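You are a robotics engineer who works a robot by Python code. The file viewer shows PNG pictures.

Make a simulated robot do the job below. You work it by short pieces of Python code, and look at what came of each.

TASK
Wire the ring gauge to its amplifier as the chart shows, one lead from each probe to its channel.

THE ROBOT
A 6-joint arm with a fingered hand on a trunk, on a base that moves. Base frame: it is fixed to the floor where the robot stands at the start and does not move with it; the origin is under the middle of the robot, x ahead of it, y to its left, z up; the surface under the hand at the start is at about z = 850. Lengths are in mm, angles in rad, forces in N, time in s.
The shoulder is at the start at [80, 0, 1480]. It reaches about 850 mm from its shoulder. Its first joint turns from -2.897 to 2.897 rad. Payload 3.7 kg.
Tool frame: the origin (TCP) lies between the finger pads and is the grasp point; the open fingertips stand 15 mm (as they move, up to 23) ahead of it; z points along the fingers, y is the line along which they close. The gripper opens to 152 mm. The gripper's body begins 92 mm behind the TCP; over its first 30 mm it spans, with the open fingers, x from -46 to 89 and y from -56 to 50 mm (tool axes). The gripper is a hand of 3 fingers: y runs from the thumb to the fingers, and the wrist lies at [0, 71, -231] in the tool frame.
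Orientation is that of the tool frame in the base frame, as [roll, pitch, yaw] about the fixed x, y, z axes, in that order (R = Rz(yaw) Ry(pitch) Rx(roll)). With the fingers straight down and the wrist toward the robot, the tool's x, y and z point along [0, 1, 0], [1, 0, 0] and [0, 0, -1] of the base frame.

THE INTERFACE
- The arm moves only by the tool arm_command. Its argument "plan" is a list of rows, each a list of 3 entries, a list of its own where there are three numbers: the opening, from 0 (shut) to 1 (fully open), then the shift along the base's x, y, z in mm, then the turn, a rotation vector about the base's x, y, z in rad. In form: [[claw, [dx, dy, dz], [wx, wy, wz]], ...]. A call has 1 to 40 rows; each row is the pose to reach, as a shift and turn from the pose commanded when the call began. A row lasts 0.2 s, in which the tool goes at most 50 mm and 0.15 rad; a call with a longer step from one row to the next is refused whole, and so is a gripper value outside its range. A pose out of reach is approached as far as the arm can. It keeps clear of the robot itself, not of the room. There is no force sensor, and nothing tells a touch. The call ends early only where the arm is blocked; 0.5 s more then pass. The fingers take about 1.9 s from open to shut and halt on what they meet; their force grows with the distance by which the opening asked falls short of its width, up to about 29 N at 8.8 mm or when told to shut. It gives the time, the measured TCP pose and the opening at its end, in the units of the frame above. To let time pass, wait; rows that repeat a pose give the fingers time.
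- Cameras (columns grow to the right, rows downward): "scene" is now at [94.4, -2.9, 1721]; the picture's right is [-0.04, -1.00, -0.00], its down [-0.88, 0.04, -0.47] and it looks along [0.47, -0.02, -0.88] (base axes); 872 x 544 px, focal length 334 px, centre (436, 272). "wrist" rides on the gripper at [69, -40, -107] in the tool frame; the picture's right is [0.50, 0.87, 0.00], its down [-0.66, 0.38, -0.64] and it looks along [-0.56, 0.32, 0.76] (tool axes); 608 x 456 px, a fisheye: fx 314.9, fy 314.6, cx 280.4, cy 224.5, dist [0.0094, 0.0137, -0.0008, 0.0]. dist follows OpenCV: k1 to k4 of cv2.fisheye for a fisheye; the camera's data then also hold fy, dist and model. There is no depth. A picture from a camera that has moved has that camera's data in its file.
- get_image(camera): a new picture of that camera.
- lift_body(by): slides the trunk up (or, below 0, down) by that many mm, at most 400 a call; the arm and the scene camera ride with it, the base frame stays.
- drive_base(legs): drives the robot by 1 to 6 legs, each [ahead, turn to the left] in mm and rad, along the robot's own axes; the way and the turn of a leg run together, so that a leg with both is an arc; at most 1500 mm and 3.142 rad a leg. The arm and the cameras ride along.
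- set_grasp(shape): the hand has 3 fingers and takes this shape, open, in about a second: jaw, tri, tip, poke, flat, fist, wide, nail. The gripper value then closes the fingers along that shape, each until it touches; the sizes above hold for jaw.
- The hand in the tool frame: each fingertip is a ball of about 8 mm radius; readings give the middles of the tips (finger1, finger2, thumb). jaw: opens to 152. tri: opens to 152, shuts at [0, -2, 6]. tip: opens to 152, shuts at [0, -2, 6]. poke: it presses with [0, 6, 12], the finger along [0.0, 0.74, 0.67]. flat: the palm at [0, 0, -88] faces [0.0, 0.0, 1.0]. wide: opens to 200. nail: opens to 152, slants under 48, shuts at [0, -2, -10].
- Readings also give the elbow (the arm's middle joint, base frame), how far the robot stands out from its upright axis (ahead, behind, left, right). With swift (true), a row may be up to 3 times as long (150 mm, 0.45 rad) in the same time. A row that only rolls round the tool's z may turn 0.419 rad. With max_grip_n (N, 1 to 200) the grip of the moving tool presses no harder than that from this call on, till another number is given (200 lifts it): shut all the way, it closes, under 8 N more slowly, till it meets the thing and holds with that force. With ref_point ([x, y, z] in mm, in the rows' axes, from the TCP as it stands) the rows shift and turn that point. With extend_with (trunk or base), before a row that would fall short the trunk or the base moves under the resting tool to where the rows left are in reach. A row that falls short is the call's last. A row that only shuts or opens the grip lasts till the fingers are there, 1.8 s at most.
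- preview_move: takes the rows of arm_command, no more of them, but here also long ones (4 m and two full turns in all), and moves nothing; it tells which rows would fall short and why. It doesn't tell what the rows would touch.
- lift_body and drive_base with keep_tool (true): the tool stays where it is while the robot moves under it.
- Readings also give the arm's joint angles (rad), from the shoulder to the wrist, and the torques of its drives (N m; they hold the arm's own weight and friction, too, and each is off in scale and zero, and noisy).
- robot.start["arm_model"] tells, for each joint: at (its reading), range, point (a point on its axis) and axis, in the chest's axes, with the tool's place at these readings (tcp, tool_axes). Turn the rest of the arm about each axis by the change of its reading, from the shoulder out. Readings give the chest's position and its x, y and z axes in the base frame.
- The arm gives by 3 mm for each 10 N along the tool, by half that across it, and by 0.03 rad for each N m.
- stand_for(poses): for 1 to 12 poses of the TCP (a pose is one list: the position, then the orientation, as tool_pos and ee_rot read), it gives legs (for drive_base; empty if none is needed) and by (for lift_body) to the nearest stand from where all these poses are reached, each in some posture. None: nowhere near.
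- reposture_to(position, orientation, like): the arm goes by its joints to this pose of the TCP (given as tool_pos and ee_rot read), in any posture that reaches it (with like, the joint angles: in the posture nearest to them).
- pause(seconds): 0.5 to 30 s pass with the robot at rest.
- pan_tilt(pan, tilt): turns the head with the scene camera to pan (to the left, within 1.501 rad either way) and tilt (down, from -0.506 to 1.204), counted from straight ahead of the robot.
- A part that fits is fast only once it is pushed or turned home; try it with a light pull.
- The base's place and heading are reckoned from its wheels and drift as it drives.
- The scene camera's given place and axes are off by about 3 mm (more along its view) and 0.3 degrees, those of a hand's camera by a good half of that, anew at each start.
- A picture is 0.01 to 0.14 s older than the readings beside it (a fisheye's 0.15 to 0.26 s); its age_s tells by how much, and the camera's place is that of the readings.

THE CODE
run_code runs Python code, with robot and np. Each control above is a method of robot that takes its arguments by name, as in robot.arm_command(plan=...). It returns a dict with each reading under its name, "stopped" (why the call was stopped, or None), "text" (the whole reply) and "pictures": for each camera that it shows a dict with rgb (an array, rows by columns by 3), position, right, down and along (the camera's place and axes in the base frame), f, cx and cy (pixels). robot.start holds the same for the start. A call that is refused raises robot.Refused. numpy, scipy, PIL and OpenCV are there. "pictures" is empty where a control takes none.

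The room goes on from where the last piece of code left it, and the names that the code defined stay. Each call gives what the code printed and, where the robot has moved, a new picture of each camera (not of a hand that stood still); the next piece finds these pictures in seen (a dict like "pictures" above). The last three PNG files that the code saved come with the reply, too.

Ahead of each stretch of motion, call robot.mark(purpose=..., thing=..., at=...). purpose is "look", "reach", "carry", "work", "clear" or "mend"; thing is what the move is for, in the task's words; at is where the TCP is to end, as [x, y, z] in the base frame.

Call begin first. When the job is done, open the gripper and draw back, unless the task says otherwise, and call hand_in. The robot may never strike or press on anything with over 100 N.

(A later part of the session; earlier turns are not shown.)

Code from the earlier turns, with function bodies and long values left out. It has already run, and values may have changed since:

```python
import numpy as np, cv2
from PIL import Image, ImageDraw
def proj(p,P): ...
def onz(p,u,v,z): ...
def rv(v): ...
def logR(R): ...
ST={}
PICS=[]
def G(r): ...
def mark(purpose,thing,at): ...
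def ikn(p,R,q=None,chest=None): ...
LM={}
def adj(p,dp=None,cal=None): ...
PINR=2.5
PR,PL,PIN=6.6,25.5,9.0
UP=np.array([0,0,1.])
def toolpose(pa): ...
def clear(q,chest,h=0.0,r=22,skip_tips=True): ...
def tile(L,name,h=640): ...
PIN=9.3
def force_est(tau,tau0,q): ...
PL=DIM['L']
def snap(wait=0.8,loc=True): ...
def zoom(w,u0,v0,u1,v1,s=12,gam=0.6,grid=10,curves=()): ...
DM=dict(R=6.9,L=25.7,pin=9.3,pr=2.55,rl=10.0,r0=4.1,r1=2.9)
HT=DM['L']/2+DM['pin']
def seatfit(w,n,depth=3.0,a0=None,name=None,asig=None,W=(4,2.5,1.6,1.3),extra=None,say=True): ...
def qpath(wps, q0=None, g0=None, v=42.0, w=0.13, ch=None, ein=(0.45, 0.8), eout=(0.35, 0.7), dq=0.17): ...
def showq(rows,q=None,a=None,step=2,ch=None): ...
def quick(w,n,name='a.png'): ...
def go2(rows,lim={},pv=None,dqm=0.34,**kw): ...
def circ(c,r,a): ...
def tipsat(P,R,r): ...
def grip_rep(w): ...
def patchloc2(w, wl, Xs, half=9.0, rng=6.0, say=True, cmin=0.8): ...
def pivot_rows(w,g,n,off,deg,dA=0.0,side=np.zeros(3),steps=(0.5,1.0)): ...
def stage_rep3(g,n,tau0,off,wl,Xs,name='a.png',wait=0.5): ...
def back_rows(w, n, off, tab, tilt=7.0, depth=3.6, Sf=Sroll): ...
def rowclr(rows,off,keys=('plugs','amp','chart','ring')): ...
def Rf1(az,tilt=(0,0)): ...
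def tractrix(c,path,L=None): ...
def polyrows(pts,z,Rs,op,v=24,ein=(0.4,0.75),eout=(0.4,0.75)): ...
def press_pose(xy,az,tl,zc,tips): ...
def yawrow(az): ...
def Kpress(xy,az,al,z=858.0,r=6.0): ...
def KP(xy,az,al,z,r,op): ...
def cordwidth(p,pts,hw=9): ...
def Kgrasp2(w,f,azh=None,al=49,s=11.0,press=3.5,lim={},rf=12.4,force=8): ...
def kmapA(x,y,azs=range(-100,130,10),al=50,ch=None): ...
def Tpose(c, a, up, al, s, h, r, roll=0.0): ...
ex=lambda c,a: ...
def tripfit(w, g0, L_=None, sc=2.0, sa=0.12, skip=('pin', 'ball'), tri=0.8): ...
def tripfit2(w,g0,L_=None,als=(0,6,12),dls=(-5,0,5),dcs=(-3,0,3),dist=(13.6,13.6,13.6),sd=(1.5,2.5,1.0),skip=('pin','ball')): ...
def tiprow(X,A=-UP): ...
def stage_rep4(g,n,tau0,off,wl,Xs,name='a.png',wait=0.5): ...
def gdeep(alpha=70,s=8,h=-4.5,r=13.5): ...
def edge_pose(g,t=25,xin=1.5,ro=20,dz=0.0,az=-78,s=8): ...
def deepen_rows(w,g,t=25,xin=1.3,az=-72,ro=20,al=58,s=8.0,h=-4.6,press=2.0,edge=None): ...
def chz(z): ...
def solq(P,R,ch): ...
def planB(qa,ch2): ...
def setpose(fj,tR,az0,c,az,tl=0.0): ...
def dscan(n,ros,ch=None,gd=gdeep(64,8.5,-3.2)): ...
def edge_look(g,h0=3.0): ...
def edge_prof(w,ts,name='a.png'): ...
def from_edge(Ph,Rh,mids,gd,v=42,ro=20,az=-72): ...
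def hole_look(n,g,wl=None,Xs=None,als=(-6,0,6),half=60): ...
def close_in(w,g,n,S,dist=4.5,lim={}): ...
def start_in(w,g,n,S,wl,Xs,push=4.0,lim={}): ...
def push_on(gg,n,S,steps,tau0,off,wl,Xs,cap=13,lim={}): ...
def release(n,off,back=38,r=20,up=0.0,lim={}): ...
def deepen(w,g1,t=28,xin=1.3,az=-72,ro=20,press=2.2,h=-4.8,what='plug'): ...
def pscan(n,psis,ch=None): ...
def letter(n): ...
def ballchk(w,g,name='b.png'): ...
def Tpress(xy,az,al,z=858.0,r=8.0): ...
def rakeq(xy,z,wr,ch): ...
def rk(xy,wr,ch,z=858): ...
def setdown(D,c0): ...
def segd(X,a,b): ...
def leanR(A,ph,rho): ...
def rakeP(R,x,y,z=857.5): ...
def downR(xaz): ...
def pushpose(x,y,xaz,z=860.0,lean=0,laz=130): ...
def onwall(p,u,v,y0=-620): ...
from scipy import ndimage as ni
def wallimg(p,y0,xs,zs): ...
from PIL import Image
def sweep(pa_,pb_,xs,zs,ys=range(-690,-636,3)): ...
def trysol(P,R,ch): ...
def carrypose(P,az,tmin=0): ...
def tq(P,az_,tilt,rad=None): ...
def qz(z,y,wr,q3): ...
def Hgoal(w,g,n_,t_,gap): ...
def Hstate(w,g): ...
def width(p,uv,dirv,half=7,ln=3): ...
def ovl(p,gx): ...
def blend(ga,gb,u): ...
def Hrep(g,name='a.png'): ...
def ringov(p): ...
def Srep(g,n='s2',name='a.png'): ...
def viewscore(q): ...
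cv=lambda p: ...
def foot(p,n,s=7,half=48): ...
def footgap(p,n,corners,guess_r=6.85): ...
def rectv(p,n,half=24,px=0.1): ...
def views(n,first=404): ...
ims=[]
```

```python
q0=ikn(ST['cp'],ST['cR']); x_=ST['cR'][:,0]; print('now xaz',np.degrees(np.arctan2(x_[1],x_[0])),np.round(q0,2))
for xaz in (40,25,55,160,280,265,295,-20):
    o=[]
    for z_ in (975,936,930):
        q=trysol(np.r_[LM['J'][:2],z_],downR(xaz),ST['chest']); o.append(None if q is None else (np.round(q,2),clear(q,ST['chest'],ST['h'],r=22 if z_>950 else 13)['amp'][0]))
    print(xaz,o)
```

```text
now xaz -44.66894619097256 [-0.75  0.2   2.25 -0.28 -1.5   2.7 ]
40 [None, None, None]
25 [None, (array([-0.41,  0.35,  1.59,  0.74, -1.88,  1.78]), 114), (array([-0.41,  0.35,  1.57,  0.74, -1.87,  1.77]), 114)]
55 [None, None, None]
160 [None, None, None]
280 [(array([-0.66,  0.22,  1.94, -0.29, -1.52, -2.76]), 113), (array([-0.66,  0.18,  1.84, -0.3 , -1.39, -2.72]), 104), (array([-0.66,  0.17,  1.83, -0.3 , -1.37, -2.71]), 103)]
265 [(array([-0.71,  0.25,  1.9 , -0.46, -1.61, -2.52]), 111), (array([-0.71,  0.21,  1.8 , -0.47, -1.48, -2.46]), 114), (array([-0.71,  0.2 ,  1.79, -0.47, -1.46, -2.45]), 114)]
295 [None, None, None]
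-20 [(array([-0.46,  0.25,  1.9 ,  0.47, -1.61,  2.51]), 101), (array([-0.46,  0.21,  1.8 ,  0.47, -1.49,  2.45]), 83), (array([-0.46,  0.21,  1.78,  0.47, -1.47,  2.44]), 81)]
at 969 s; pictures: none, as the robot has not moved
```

```python
RJ=downR(-42); PJ=np.r_[LM['J'][:2]+[1.2,1.0],963.0]; qJ=solq(PJ,RJ,ST['chest']); print(np.round(qJ,2))
qm=solq(np.r_[500,296,1025.],rv(logR(RJ@ST['cR'].T)*0.7)@ST['cR'],ST['chest'])
rows=qpath([(qm,G(24)),(qJ,G(19))],v=22,w=0.09,dq=0.12); showq(rows,step=1)
mark('mend','plug in probe J stands 2 mm proud: press it home',PJ-UP*30); go2(rows,{'plugs':10,'amp':15},max_grip_n=29)
w=snap(); wJ0=w; grip_rep(w); print('cmd-tool',ST['cp']-toolpose(adj(w))[0]); hh0=quick(w,'J'); quick(w,'K','b.png'); quick(w,'H','c.png')
```

```text
[-0.53  0.2   1.92  0.21 -1.46  2.86]
0 [ 517.  282. 1075.] [-0.74  0.21  2.25 -0.25 -1.52  2.72] z [ 0.4 -0.2 -0.9] 
1 [ 514.  285. 1067.] [-0.71  0.22  2.23 -0.19 -1.55  2.75] z [ 0.4 -0.2 -0.9] 
2 [ 509.  289. 1057.] [-0.67  0.23  2.21 -0.11 -1.58  2.78] z [ 0.3 -0.1 -0.9] 
3 [ 505.  293. 1044.] [-0.64  0.24  2.17 -0.03 -1.59  2.82] z [ 0.2 -0.1 -1. ] 
4 [ 501.  296. 1027.] [-0.6   0.24  2.12  0.05 -1.6   2.84] z [ 0.2 -0.1 -1. ] 
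5 [ 497.  298. 1007.] [-0.57  0.24  2.05  0.12 -1.57  2.85] z [ 0.1 -0.  -1. ] 
6 [495. 301. 986.] [-0.55  0.22  1.99  0.17 -1.52  2.86] z [ 0. -0. -1.] 
7 [494. 303. 970.] [-0.54  0.21  1.94  0.2  -1.48  2.86] z [ 0. -0. -1.] 
8 [493. 303. 963.] [-0.53  0.2   1.92  0.21 -1.46  2.86] z [-0. -0. -1.] 
rows 9 q end [-0.53  0.2   1.92  0.21 -1.46  2.86] q5 -1.60..-1.46 q6 2.72..2.86 elbow 0.61 {'plugs': (23, 27, 8)}
gap 36.7 r [23.01 22.78 31.  ] z [5.8 5.6 6.3] half 23.66
cmd-tool [ 0.66  0.64 -2.16]
J: tip depth 8.7 right -0.7 down -0.2; tilt right 2.7 down -2.0; rms 0.39 n 63 [1.2 0.9]
K: tip depth 13.4 right -0.2 down -0.2; tilt right 3.5 down -3.7; rms 0.51 n 41 [2.1 0.8]
H: tip depth 11.2 right -0.1 down -0.2; tilt right 3.3 down -4.3; rms 0.55 n 46 [1.3 1.6]
at 972 s; pictures: scene, wrist, a.png, b.png, c.png
```

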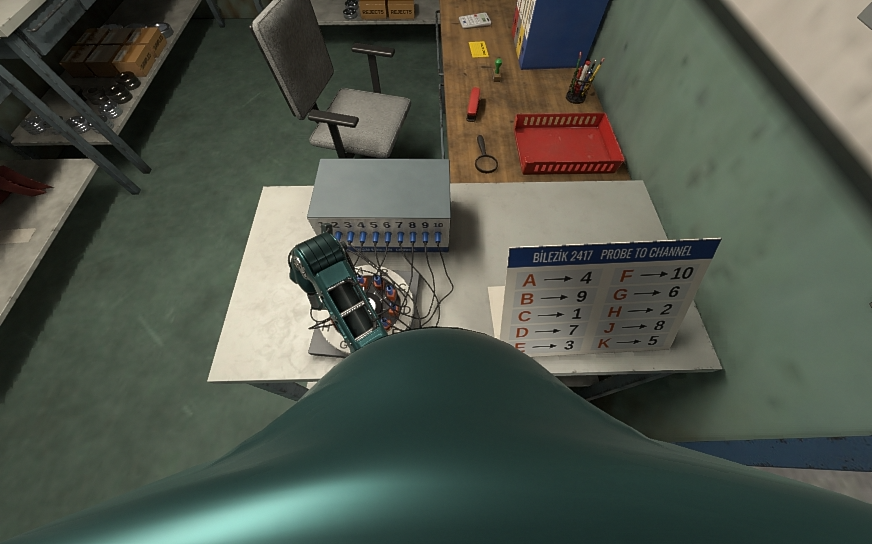

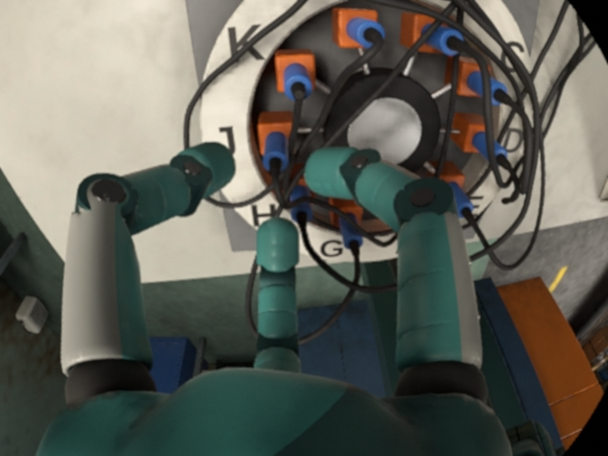

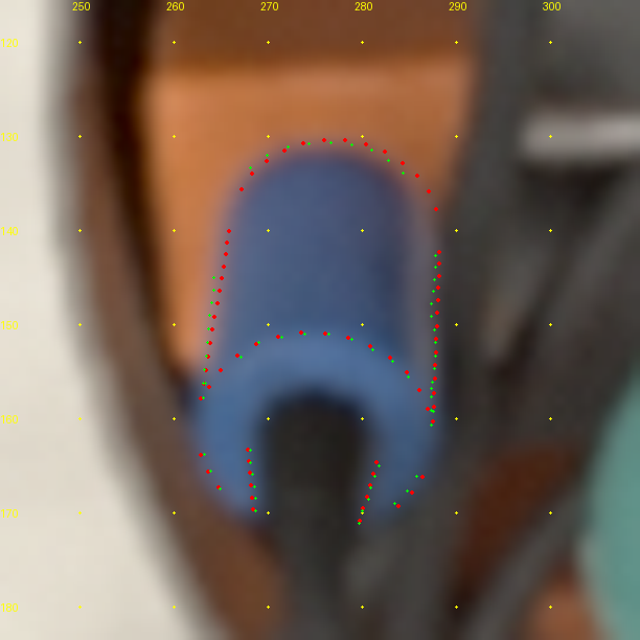

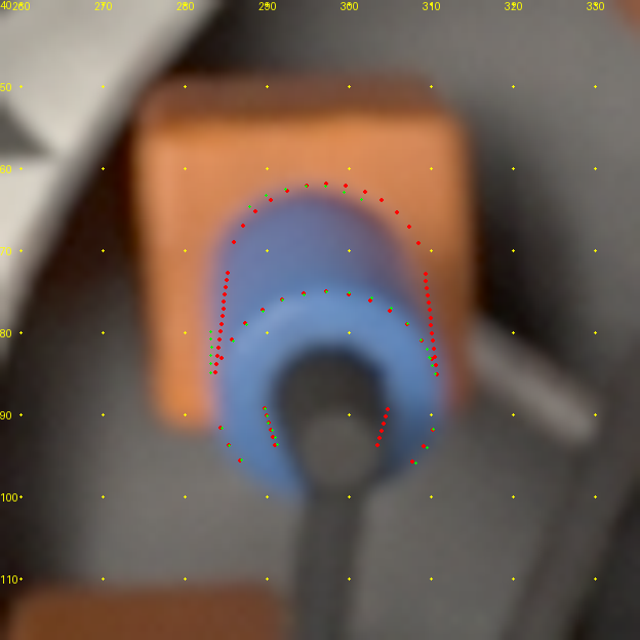

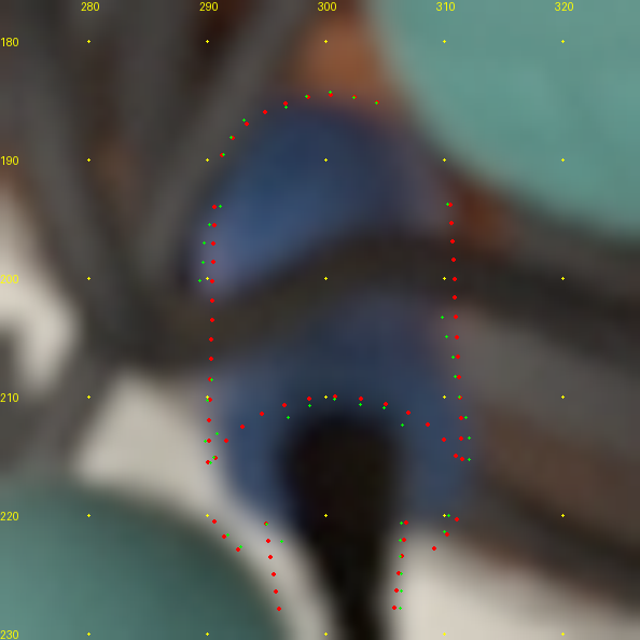

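```python
pa=adj(w); tp,tR=toolpose(pa); off=ST['cp']-tp
rear=hh0['c']-hh0['a']*12.85; rearJ=onz(pa,*proj(pa,rear),923.3); print(rear,rearJ)
Pc=np.r_[rearJ[:2],0]+off*[0.8,0.8,1]; Rc=RJ@tR.T@ST['cR']
rows=[(Pc+UP*954,Rc,G(18)),(Pc+UP*946,Rc,G(17)),(Pc+UP*941.5,Rc,G(15)),(Pc+UP*941.5,Rc,G(12.2))]
go2(rows,{'plugs':-6,'amp':15},max_grip_n=12)
w=snap(); grip_rep(w); pa=adj(w); tp,tR=toolpose(pa); print('tips-rear',np.round(w['tips']@tR.T+tp-rearJ,1).ravel(),'cmd-tool',ST['cp']-tp); tau0=ST['r']['joint torques']; wJ1=w
zoom(w,225,120,335,230,s=7,gam=0.6,grid=10,curves=[(proj(pa,circ(rearJ,6.85,UP)),(255,255,0))]).save('a.png')
```

```text
[490.77 304.89 922.72] [491.08 304.83 923.3 ]
rows 4 q end [-0.54  0.18  1.86  0.21 -1.37  2.84] q5 -1.42..-1.37 q6 2.84..2.85 elbow 0.59 {'plugs': (-1, 17, 3)}
gap 10.5 r [ 7.62  9.72 12.43] z [4.6 3.7 5.4] half 9.86
tips-rear [  1.1  -6.9  13.  -10.7   2.4  13.9   7.8   8.9  12.2] cmd-tool [ 1.74  0.15 -1.57]
at 974 s; pictures: scene, wrist, a.png
```

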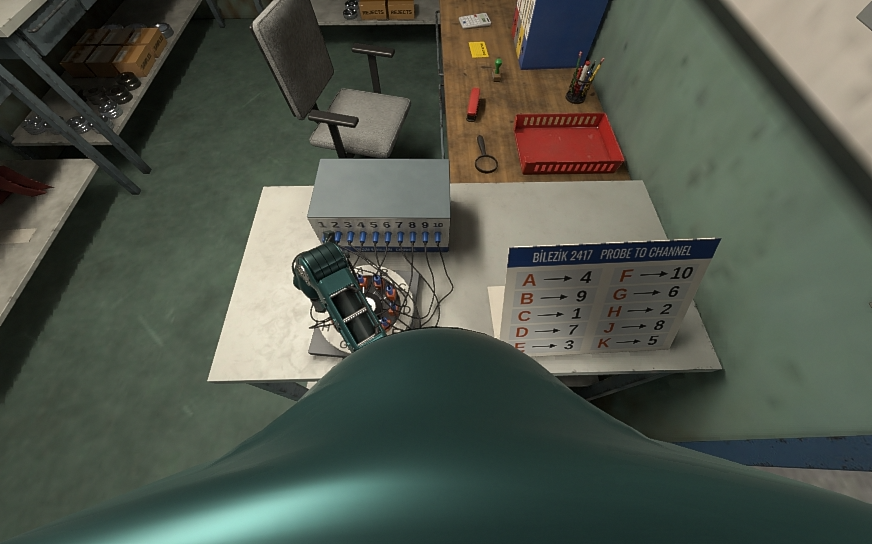

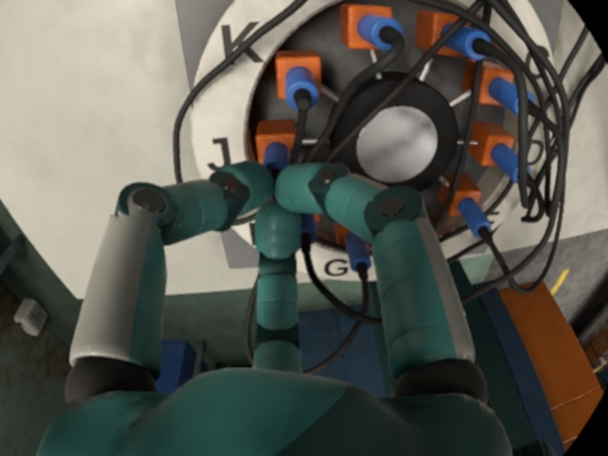

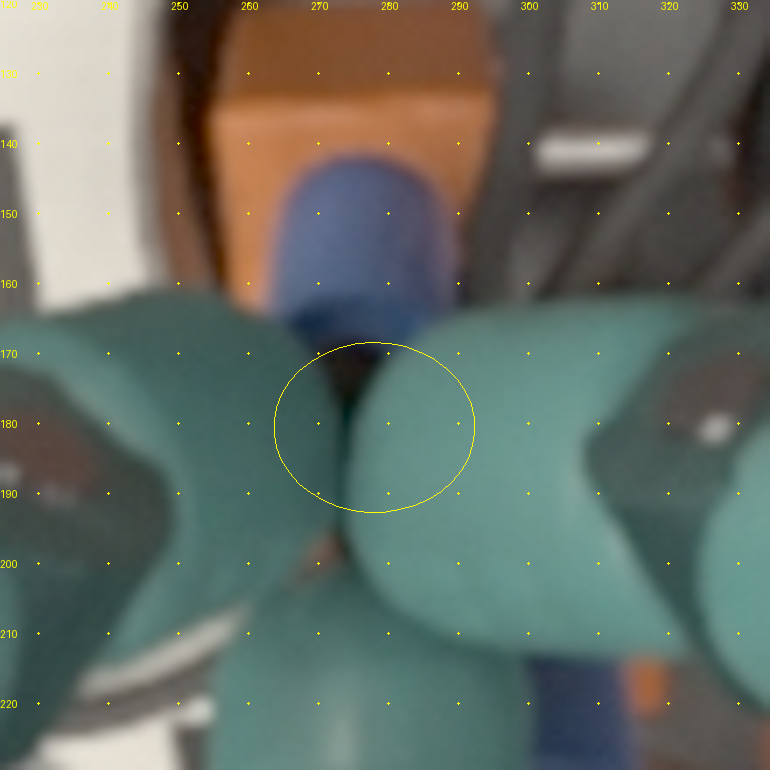

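```python
import inspect
w=snap()
print(Pc,Rc); print(ST['r']['tool_pos'] if 'tool_pos' in ST['r'] else ST['r'].keys())
print('toolpose',toolpose(adj(w)))
print('toolpose wJ0',toolpose(adj(wJ0)))
try:
    patchloc2(w,wJ0,[letter('J'),letter('K'),letter('H')])
    print('toolpose after',toolpose(adj(w)))
except Exception as e: print(e)
grip_rep(w)
from PIL import Image
Image.fromarray(w['rgb']).resize((1216,912),Image.LANCZOS).save('a.png')
Image.fromarray(wJ0['rgb']).resize((1216,912),Image.LANCZOS).save('b.png')
print(rearJ, proj(adj(w),np.array([rearJ])))
```

```text
[491.61 305.34  -2.16] [[ 0.75 -0.67  0.  ]
 [-0.67 -0.75 -0.  ]
 [ 0.   -0.   -1.  ]]
[489.8, 303.6, 942.1]
toolpose (array([489.88, 305.18, 940.9 ]), array([[ 0.74, -0.67, -0.  ],
       [-0.67, -0.74,  0.  ],
       [-0.  ,  0.  , -1.  ]]))
toolpose wJ0 (array([492.21, 302.81, 965.13]), array([[ 0.74, -0.67, -0.  ],
       [-0.67, -0.74,  0.  ],
       [-0.  ,  0.  , -1.  ]]))
[495.3 330.3 894.2] corr 0.57 [3.  0.5]
[549.  303.3 894.3] corr 1.00 [0.5 1. ]
[436.1 320.8 894.2] corr 0.62 [-0.25 -6.  ]
loc ['_1'] [-0.36 -0.77 -0.01] [-0.9  0.6  0.2] res [0.19]
toolpose after (array([489.45, 304.3 , 940.92]), array([[ 0.74, -0.67, -0.  ],
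       [-0.67, -0.74,  0.  ],
       [-0.  ,  0.  , -1.  ]]))
gap 10.5 r [ 7.62  9.72 12.43] z [4.6 3.7 5.4] half 9.86
[491.08 304.83 923.3 ] [[275.94 180.45]]
at 974 s; pictures: a.png, b.png
```

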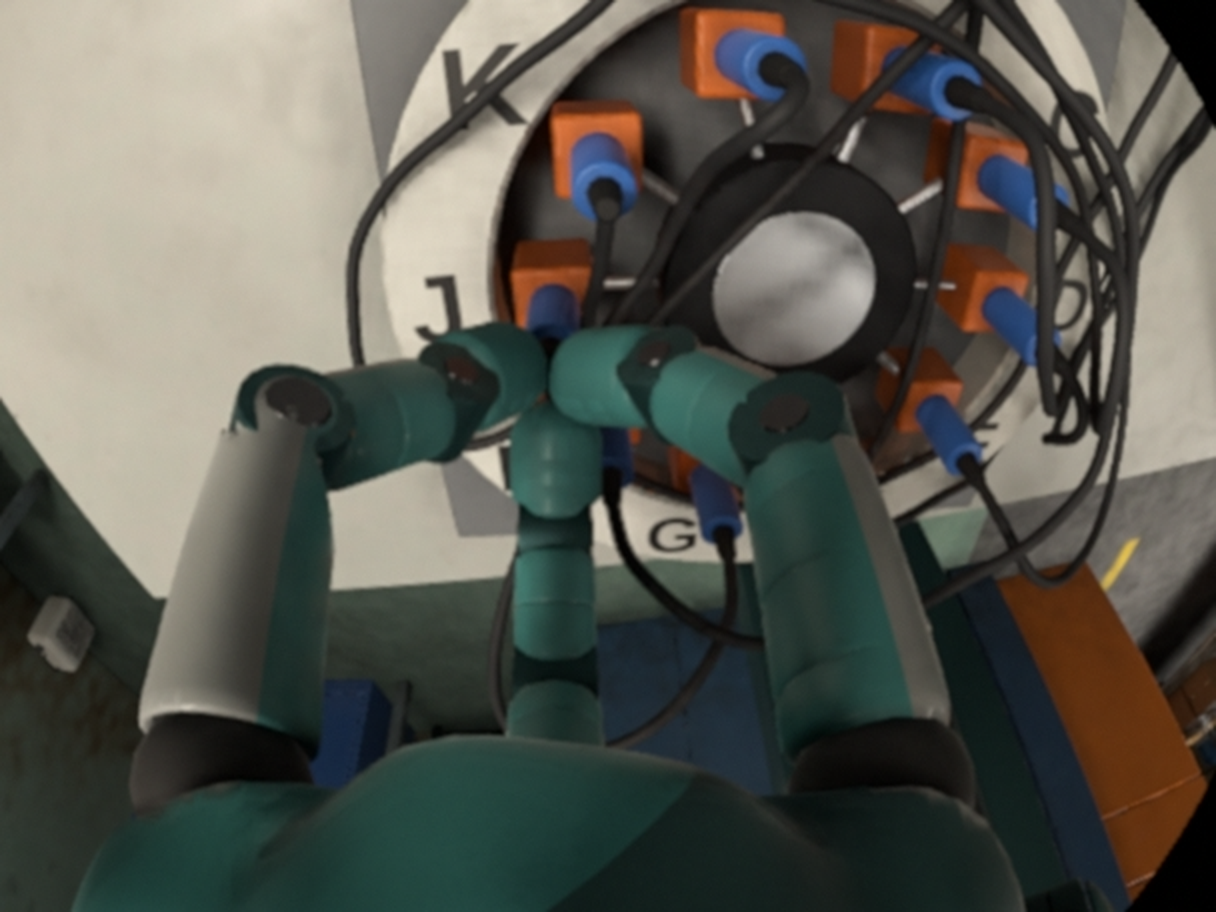

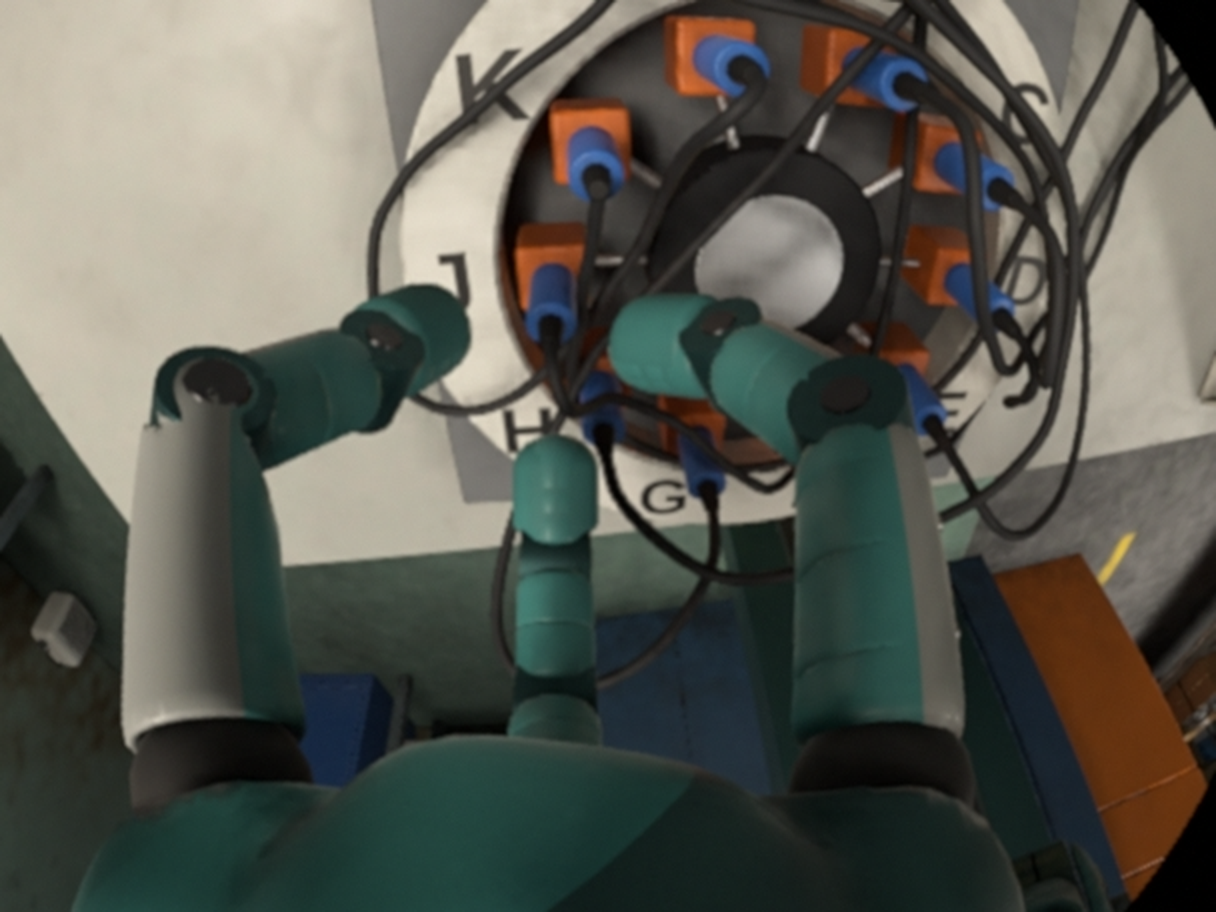

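```python
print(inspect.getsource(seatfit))
pa=adj(w)
def circ(c,r,n=40):
    a=np.linspace(0,2*np.pi,n); return np.array(c)+np.c_[r*np.cos(a),r*np.sin(a),0*a]
tp,tR=toolpose(pa)
tipsW=tp+w['tips']@tR.T
print('tips',tipsW)
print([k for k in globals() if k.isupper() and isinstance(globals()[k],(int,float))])
cv=[(proj(pa,circ(rearJ,7.0)),(255,0,0)),(proj(pa,circ(LM['J'],7.0)),(0,255,0))]
for t in tipsW: cv.append((proj(pa,circ(t,0.7)),(255,255,0)))
zoom(w,236,105,326,225,s=9,curves=cv).save('a.png')
pa0=adj(wJ0)
cv=[(proj(pa0,circ(rearJ,7.0)),(255,0,0)),(proj(pa0,circ(LM['J'],7.0)),(0,255,0))]
zoom(wJ0,236,95,326,215,s=9,curves=cv).save('b.png')
```

```text
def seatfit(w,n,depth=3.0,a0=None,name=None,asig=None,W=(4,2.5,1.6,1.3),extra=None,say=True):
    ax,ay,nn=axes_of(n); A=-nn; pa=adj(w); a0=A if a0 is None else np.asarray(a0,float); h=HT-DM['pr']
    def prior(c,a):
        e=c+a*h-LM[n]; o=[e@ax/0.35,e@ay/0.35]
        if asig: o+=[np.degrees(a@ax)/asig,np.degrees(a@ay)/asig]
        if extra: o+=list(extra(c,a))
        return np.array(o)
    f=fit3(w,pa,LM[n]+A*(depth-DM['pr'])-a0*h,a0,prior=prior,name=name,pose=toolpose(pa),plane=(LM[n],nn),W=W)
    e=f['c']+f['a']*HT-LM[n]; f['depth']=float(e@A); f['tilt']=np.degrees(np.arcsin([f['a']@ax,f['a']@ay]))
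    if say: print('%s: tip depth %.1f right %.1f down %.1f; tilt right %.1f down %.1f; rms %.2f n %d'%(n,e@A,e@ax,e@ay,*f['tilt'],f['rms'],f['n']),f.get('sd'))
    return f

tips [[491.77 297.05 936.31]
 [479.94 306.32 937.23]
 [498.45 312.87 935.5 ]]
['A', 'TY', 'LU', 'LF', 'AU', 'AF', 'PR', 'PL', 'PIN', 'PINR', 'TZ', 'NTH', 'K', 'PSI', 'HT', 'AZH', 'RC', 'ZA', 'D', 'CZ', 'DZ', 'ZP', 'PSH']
at 974 s; pictures: a.png, b.png
```

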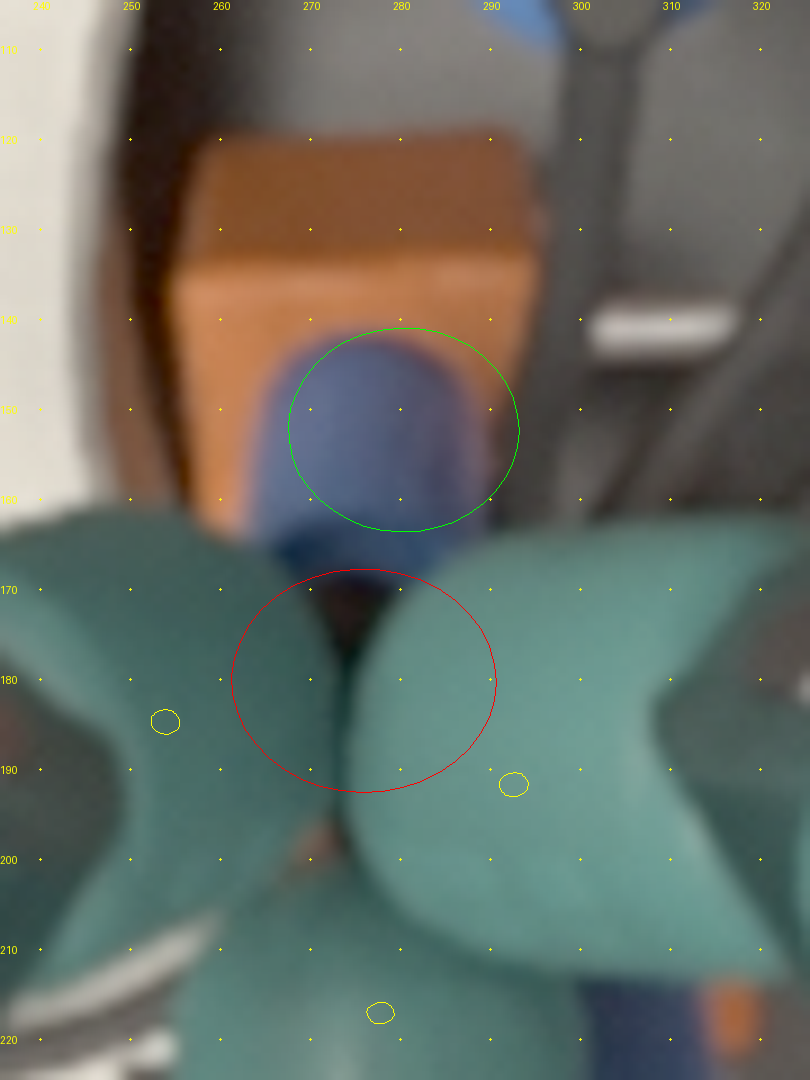

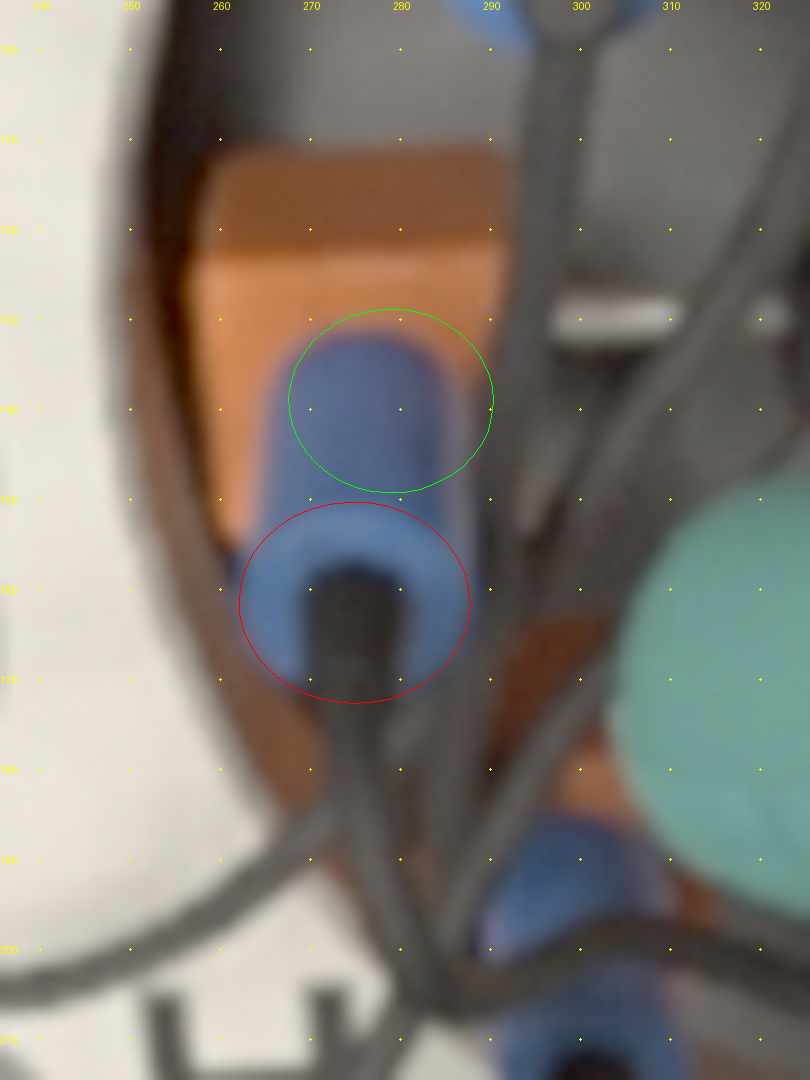

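```python
s=robot.get_image(camera='scene')
sp=s['pictures']['scene'] if 'pictures' in s else s
uv=proj(sp,np.array([rearJ]))[0]; print(uv)
zoom(sp,uv[0]-45,uv[1]-45,uv[0]+55,uv[1]+45,s=10,grid=0).save('a.png')
# average several wrist pictures for less grain
ims=[robot.get_image(camera='wrist')['pictures']['wrist']['rgb'].astype(float) for i in range(4)]
wa=dict(w); wa['rgb']=np.mean(ims,0).astype(np.uint8)
zoom(wa,190,120,400,340,s=5,grid=0,gam=0.5).save('b.png')
zoom(wJ0,190,100,400,320,s=5,grid=0,gam=0.5).save('c.png')
```

```text
[332.64 299.65]
at 974 s; pictures: a.png, b.png, c.png
```

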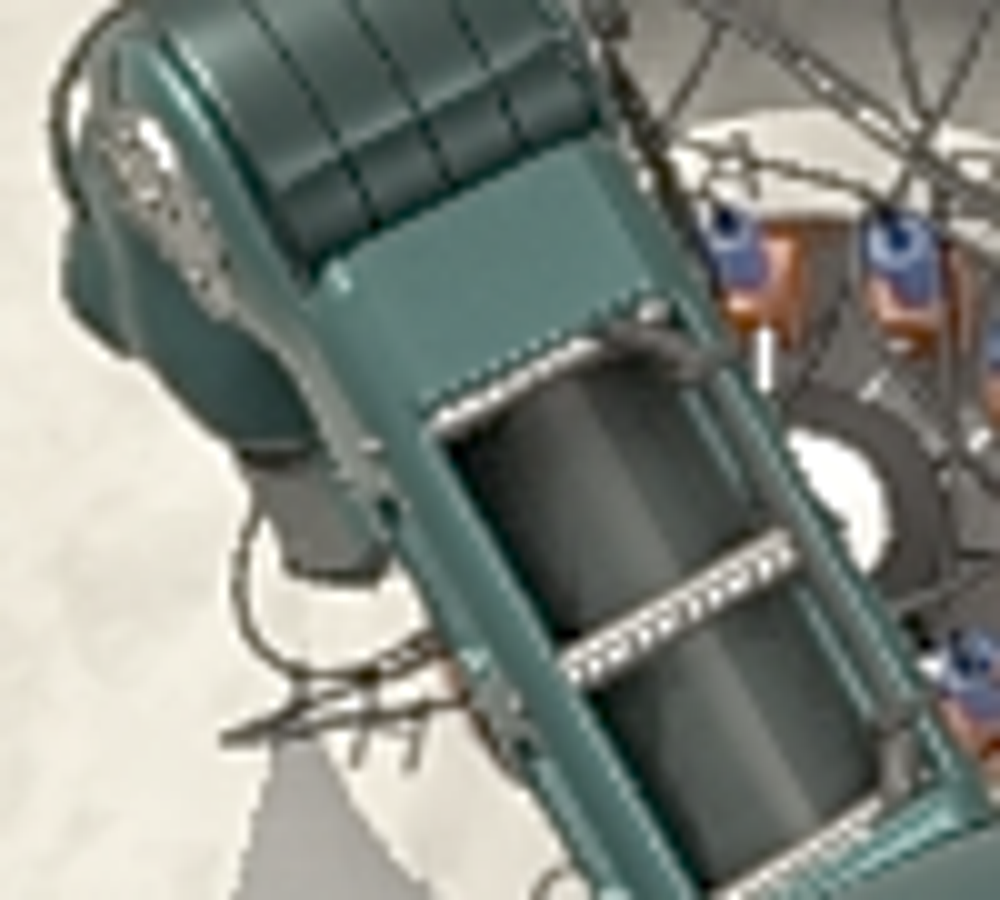

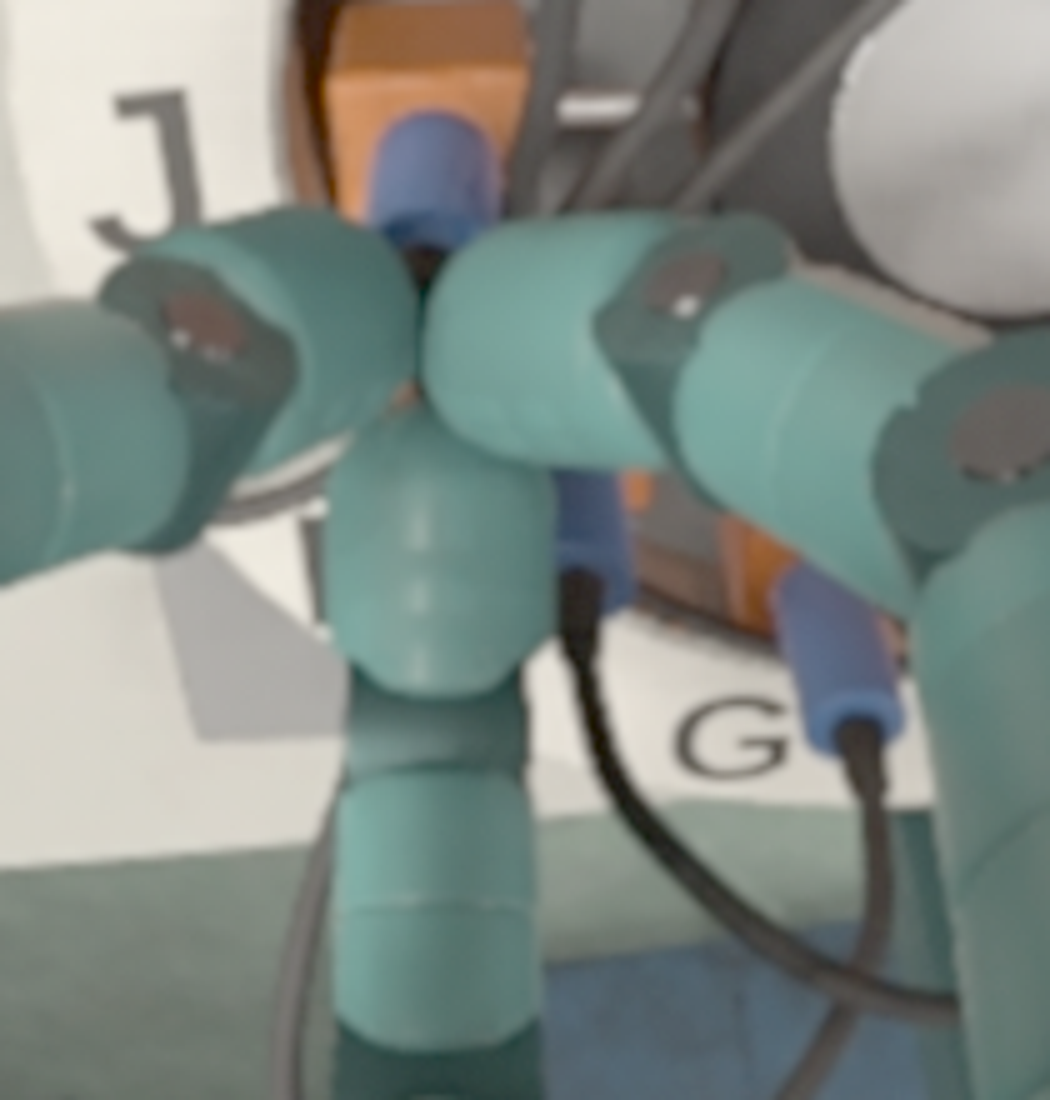

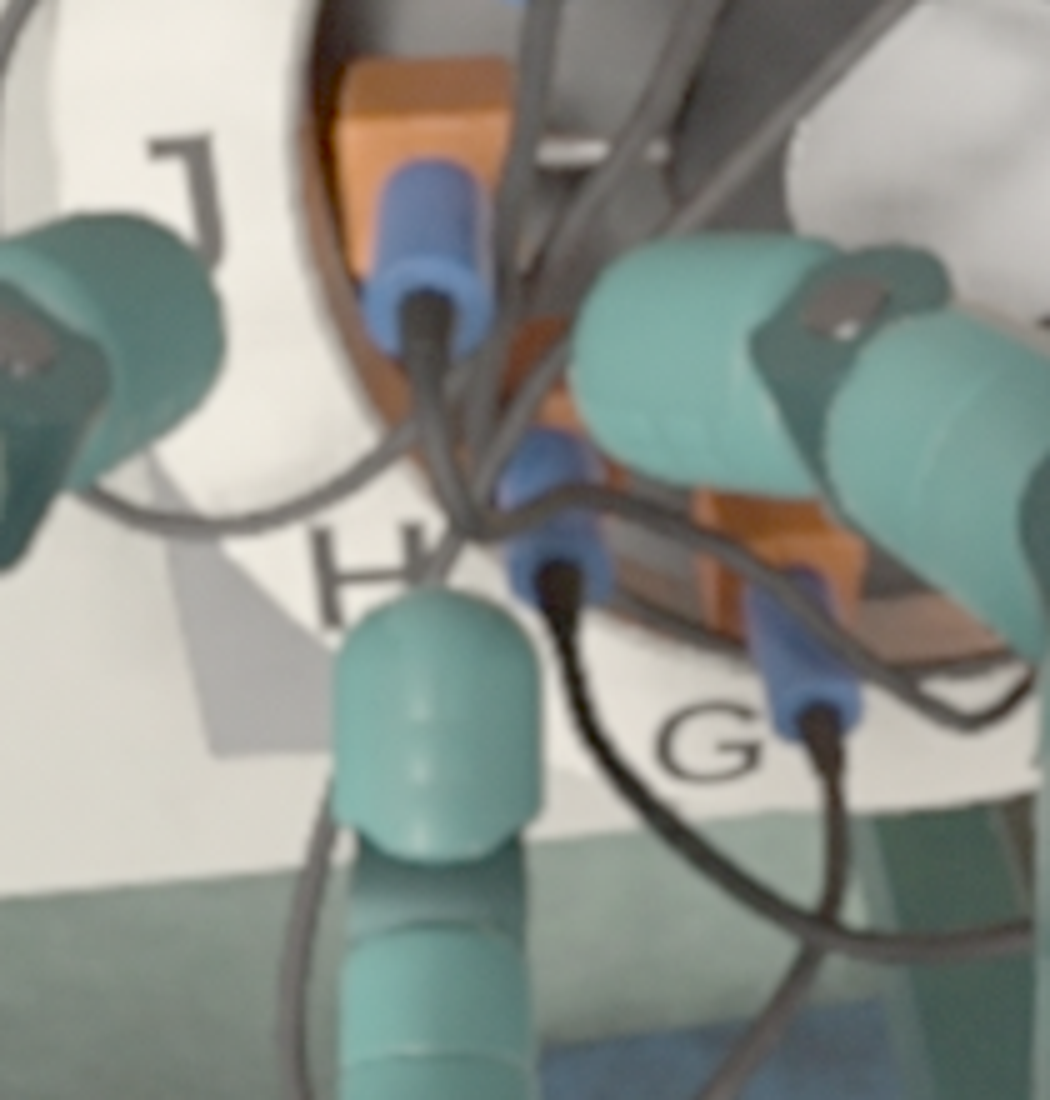

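```python
print(ST['r']['text'])
print(w['tips'])
print([ (r_,round(float(G(r_)),4)) for r_ in (9,10,11,12.2,13,14,15,16,19)])
print(ST['cp'],ST['cg'])
print(force_est(ST['r']['joint torques'],tau0,ST['q']))
print(DM, PR,PL,PIN,PINR,HT)
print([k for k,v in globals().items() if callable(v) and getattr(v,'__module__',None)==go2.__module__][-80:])
```

```text
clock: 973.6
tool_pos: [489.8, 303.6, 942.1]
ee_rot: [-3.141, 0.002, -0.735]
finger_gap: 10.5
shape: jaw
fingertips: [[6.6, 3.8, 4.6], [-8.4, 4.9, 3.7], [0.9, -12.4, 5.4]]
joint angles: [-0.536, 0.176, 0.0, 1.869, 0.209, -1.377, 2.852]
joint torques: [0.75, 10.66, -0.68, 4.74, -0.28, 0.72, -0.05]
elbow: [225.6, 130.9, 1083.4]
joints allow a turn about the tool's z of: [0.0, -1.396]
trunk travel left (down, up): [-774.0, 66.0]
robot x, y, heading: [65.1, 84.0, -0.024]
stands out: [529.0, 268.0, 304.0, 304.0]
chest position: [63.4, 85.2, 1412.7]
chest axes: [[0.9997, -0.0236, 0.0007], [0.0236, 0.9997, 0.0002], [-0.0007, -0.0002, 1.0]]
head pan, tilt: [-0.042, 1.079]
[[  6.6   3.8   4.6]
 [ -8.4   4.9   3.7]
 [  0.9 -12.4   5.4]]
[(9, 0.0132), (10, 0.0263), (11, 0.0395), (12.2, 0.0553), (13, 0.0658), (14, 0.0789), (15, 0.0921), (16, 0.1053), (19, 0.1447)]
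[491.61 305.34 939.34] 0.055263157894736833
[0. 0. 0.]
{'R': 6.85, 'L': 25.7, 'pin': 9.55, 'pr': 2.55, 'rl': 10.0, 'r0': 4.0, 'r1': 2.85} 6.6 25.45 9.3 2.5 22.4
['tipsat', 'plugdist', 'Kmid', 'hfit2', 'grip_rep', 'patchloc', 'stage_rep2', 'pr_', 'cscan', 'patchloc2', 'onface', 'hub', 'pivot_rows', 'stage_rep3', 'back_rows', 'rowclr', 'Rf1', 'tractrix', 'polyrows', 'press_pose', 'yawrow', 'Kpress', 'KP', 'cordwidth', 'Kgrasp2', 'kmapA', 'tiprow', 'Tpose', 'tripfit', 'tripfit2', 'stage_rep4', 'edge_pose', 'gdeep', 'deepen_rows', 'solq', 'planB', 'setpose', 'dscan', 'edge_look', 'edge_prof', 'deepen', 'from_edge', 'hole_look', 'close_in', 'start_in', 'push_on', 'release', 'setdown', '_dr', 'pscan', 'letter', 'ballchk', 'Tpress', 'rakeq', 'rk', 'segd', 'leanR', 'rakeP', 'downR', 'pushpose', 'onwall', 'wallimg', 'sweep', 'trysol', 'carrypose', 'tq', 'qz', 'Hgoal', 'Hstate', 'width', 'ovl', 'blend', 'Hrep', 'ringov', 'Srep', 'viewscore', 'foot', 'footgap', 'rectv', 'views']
at 974 s; pictures: none, as the robot has not moved
```

```python
for r_ in (11,12.2,15,19,22): 
    try: print(r_,np.round(tipsat(r_),1).tolist())
    except Exception as e: print(e); break
```

```text
tipsat() missing 2 required positional arguments: 'R' and 'r'
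at 974 s; pictures: none, as the robot has not moved
```

```python
P0=ST['cp'].copy(); R0=ST['cR'].copy()
P1=P0+[1.5,0.1,0.5]; P2=P0+[1.6,0.1,-3.5]
mark('mend','plug in probe J',P2)
go2([(P1,R0,G(20)),(P1,R0,G(20)),(P2,R0,G(19))],{'plugs':-15,'ring':-12},pv=False,max_grip_n=12)
w=snap(); wJ2=w; grip_rep(w)
patchloc2(w,wJ0,[letter('J'),letter('K')],cmin=0.75)
pa=adj(w); tp,tR=toolpose(pa); print(tp); tipsW=tp+w['tips']@tR.T; print(tipsW)
cv=[(proj(pa,circ(rearJ,6.85)),(255,0,0))]
zoom(w,216,115,346,265,s=7,curves=cv).save('a.png')
print(force_est(ST['r']['joint torques'],tau0,ST['q']))
```

```text
rows 3 q end [-0.53  0.18  1.84  0.21 -1.36  2.84] q5 -1.37..-1.36 q6 2.84..2.84 elbow 0.59 {'ring': (27, 27, 2), 'plugs': (4, 22, 2)}
gap 23.0 r [18.9  18.61 18.7 ] z [6.4 4.3 5.8] half 16.13
[495.3 330.3 894.2] corr 0.38 [1.75 0.25]
[549.  303.3 894.3] corr 0.99 [-0.5   0.25]
loc ['_1'] [ 0.35 -0.17 -0.06] [-0.3 -0.6 -0. ] res [0.12]
[491.74 303.97 939.27]
[[497.59 286.01 932.84]
 [473.69 308.47 934.96]
 [504.6  317.57 933.51]]
[-1.09 -0.27 -0.57]
at 975 s; pictures: scene, wrist, a.png
```

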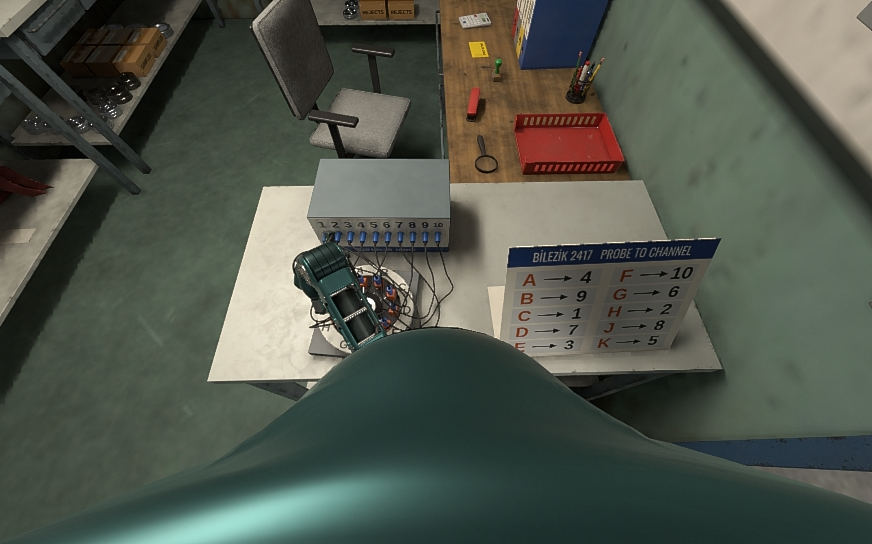

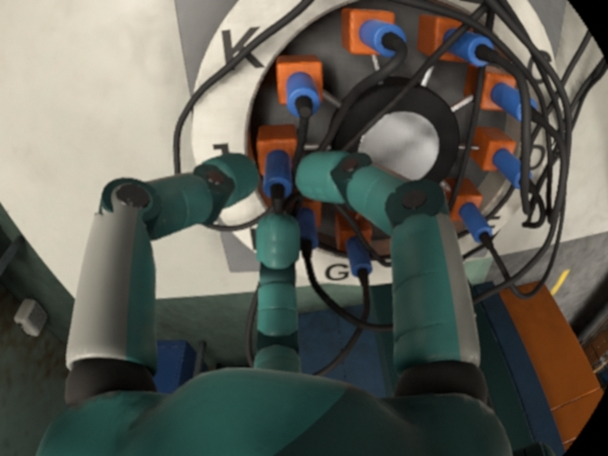

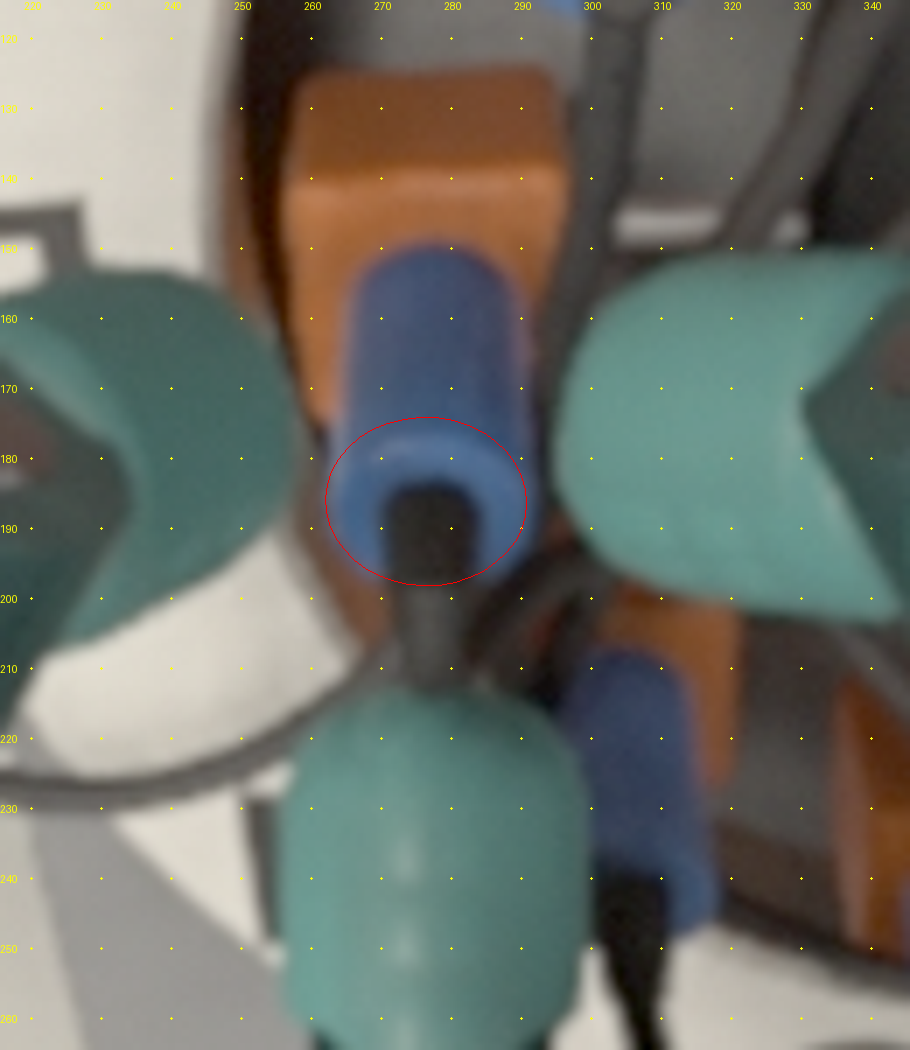

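```python
pics=[]
def scan(name,v,d=0):
    if isinstance(v,dict) and 'rgb' in v: pics.append((name,v))
    elif d<2 and isinstance(v,dict):
        for k,x in list(v.items())[:400]: scan('%s[%r]'%(name,k),x,d+1)
    elif d<2 and isinstance(v,(list,tuple)):
        for k,x in enumerate(v[-60:]): scan('%s[%d]'%(name,k-min(60,len(v))),x,d+1)
for k,v in list(globals().items()):
    if k!='pics': scan(k,v)
def idn(p):
    try: return int(str(p.get('id')).lstrip('P'))
    except: return -1
seenid=set()
for n_,p in sorted(pics,key=lambda t:-idn(t[1])):
    if id(p) in seenid: continue
    seenid.add(id(p))
    if len(seenid)>26: break
    print(n_,p.get('id'),p['rgb'].shape,np.round(p['position']),p.get('t',p.get('clock')))
```

```text
PICS[-1] P471 (456, 608, 3) [ 569.  287. 1046.] None
pa P471 (456, 608, 3) [ 571.  286. 1049.] None
PICS[-2] P470 (456, 608, 3) [ 568.  288. 1048.] None
wa P470 (456, 608, 3) [ 568.  288. 1048.] None
PICS[-3] P469 (456, 608, 3) [ 568.  288. 1048.] None
PICS[-4] P468 (456, 608, 3) [ 570.  286. 1072.] None
pa0 P468 (456, 608, 3) [ 571.  284. 1075.] None
PICS[-5] 467 (544, 872, 3) [ 159.   80. 1655.] None
PICS[-6] P466 (456, 608, 3) [ 537.  294. 1212.] None
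PICS[-7] P465 (456, 608, 3) [542. 441. 973.] None
tc P465 (456, 608, 3) [  71.  -40. -110.] None
PICS[-8] P464 (456, 608, 3) [586. 425. 953.] None
PICS[-9] P463 (456, 608, 3) [586. 424. 953.] None
PICS[-10] P462 (456, 608, 3) [578. 424. 954.] None
PICS[-11] P461 (456, 608, 3) [569. 424. 954.] None
PICS[-12] P460 (456, 608, 3) [557. 422. 958.] None
PICS[-13] P459 (456, 608, 3) [ 654.  117. 1132.] None
PICS[-14] P458 (456, 608, 3) [ 655.  118. 1133.] None
PICS[-15] P457 (456, 608, 3) [ 652.   99. 1158.] None
PICS[-16] P456 (456, 608, 3) [577.  74. 971.] None
PICS[-17] P455 (456, 608, 3) [ 555.   96. 1006.] None
_ 454 (544, 872, 3) [ 159.   80. 1655.] None
PICS[-19] P453 (456, 608, 3) [ 580.  303. 1052.] None
PICS[-20] P452 (456, 608, 3) [563. 313. 993.] None
PICS[-21] P451 (456, 608, 3) [565. 314. 994.] None
PICS[-22] P450 (456, 608, 3) [564. 314. 999.] None
at 975 s; pictures: none, as the robot has not moved
```

```python
def zJ(p,half,s):
    pa=adj(p) if p['rgb'].shape[0]==456 else p
    m=proj(pa,rearJ[None]+UP*8)[0]
    cv=[(proj(pa,circ(rearJ,6.85)),(255,0,0)),(proj(pa,np.array([rearJ,rearJ+UP*40])),(0,255,0))]
    return zoom(p,m[0]-half,m[1]-half,m[0]+half,m[1]+half,s=s,curves=cv)
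zJ(PICS[466],40,11).save('a.png'); zJ(PICS[467],30,14).save('b.png'); zJ(PICS[465],110,4).save('c.png')
```

```text
at 975 s; pictures: a.png, b.png, c.png
```

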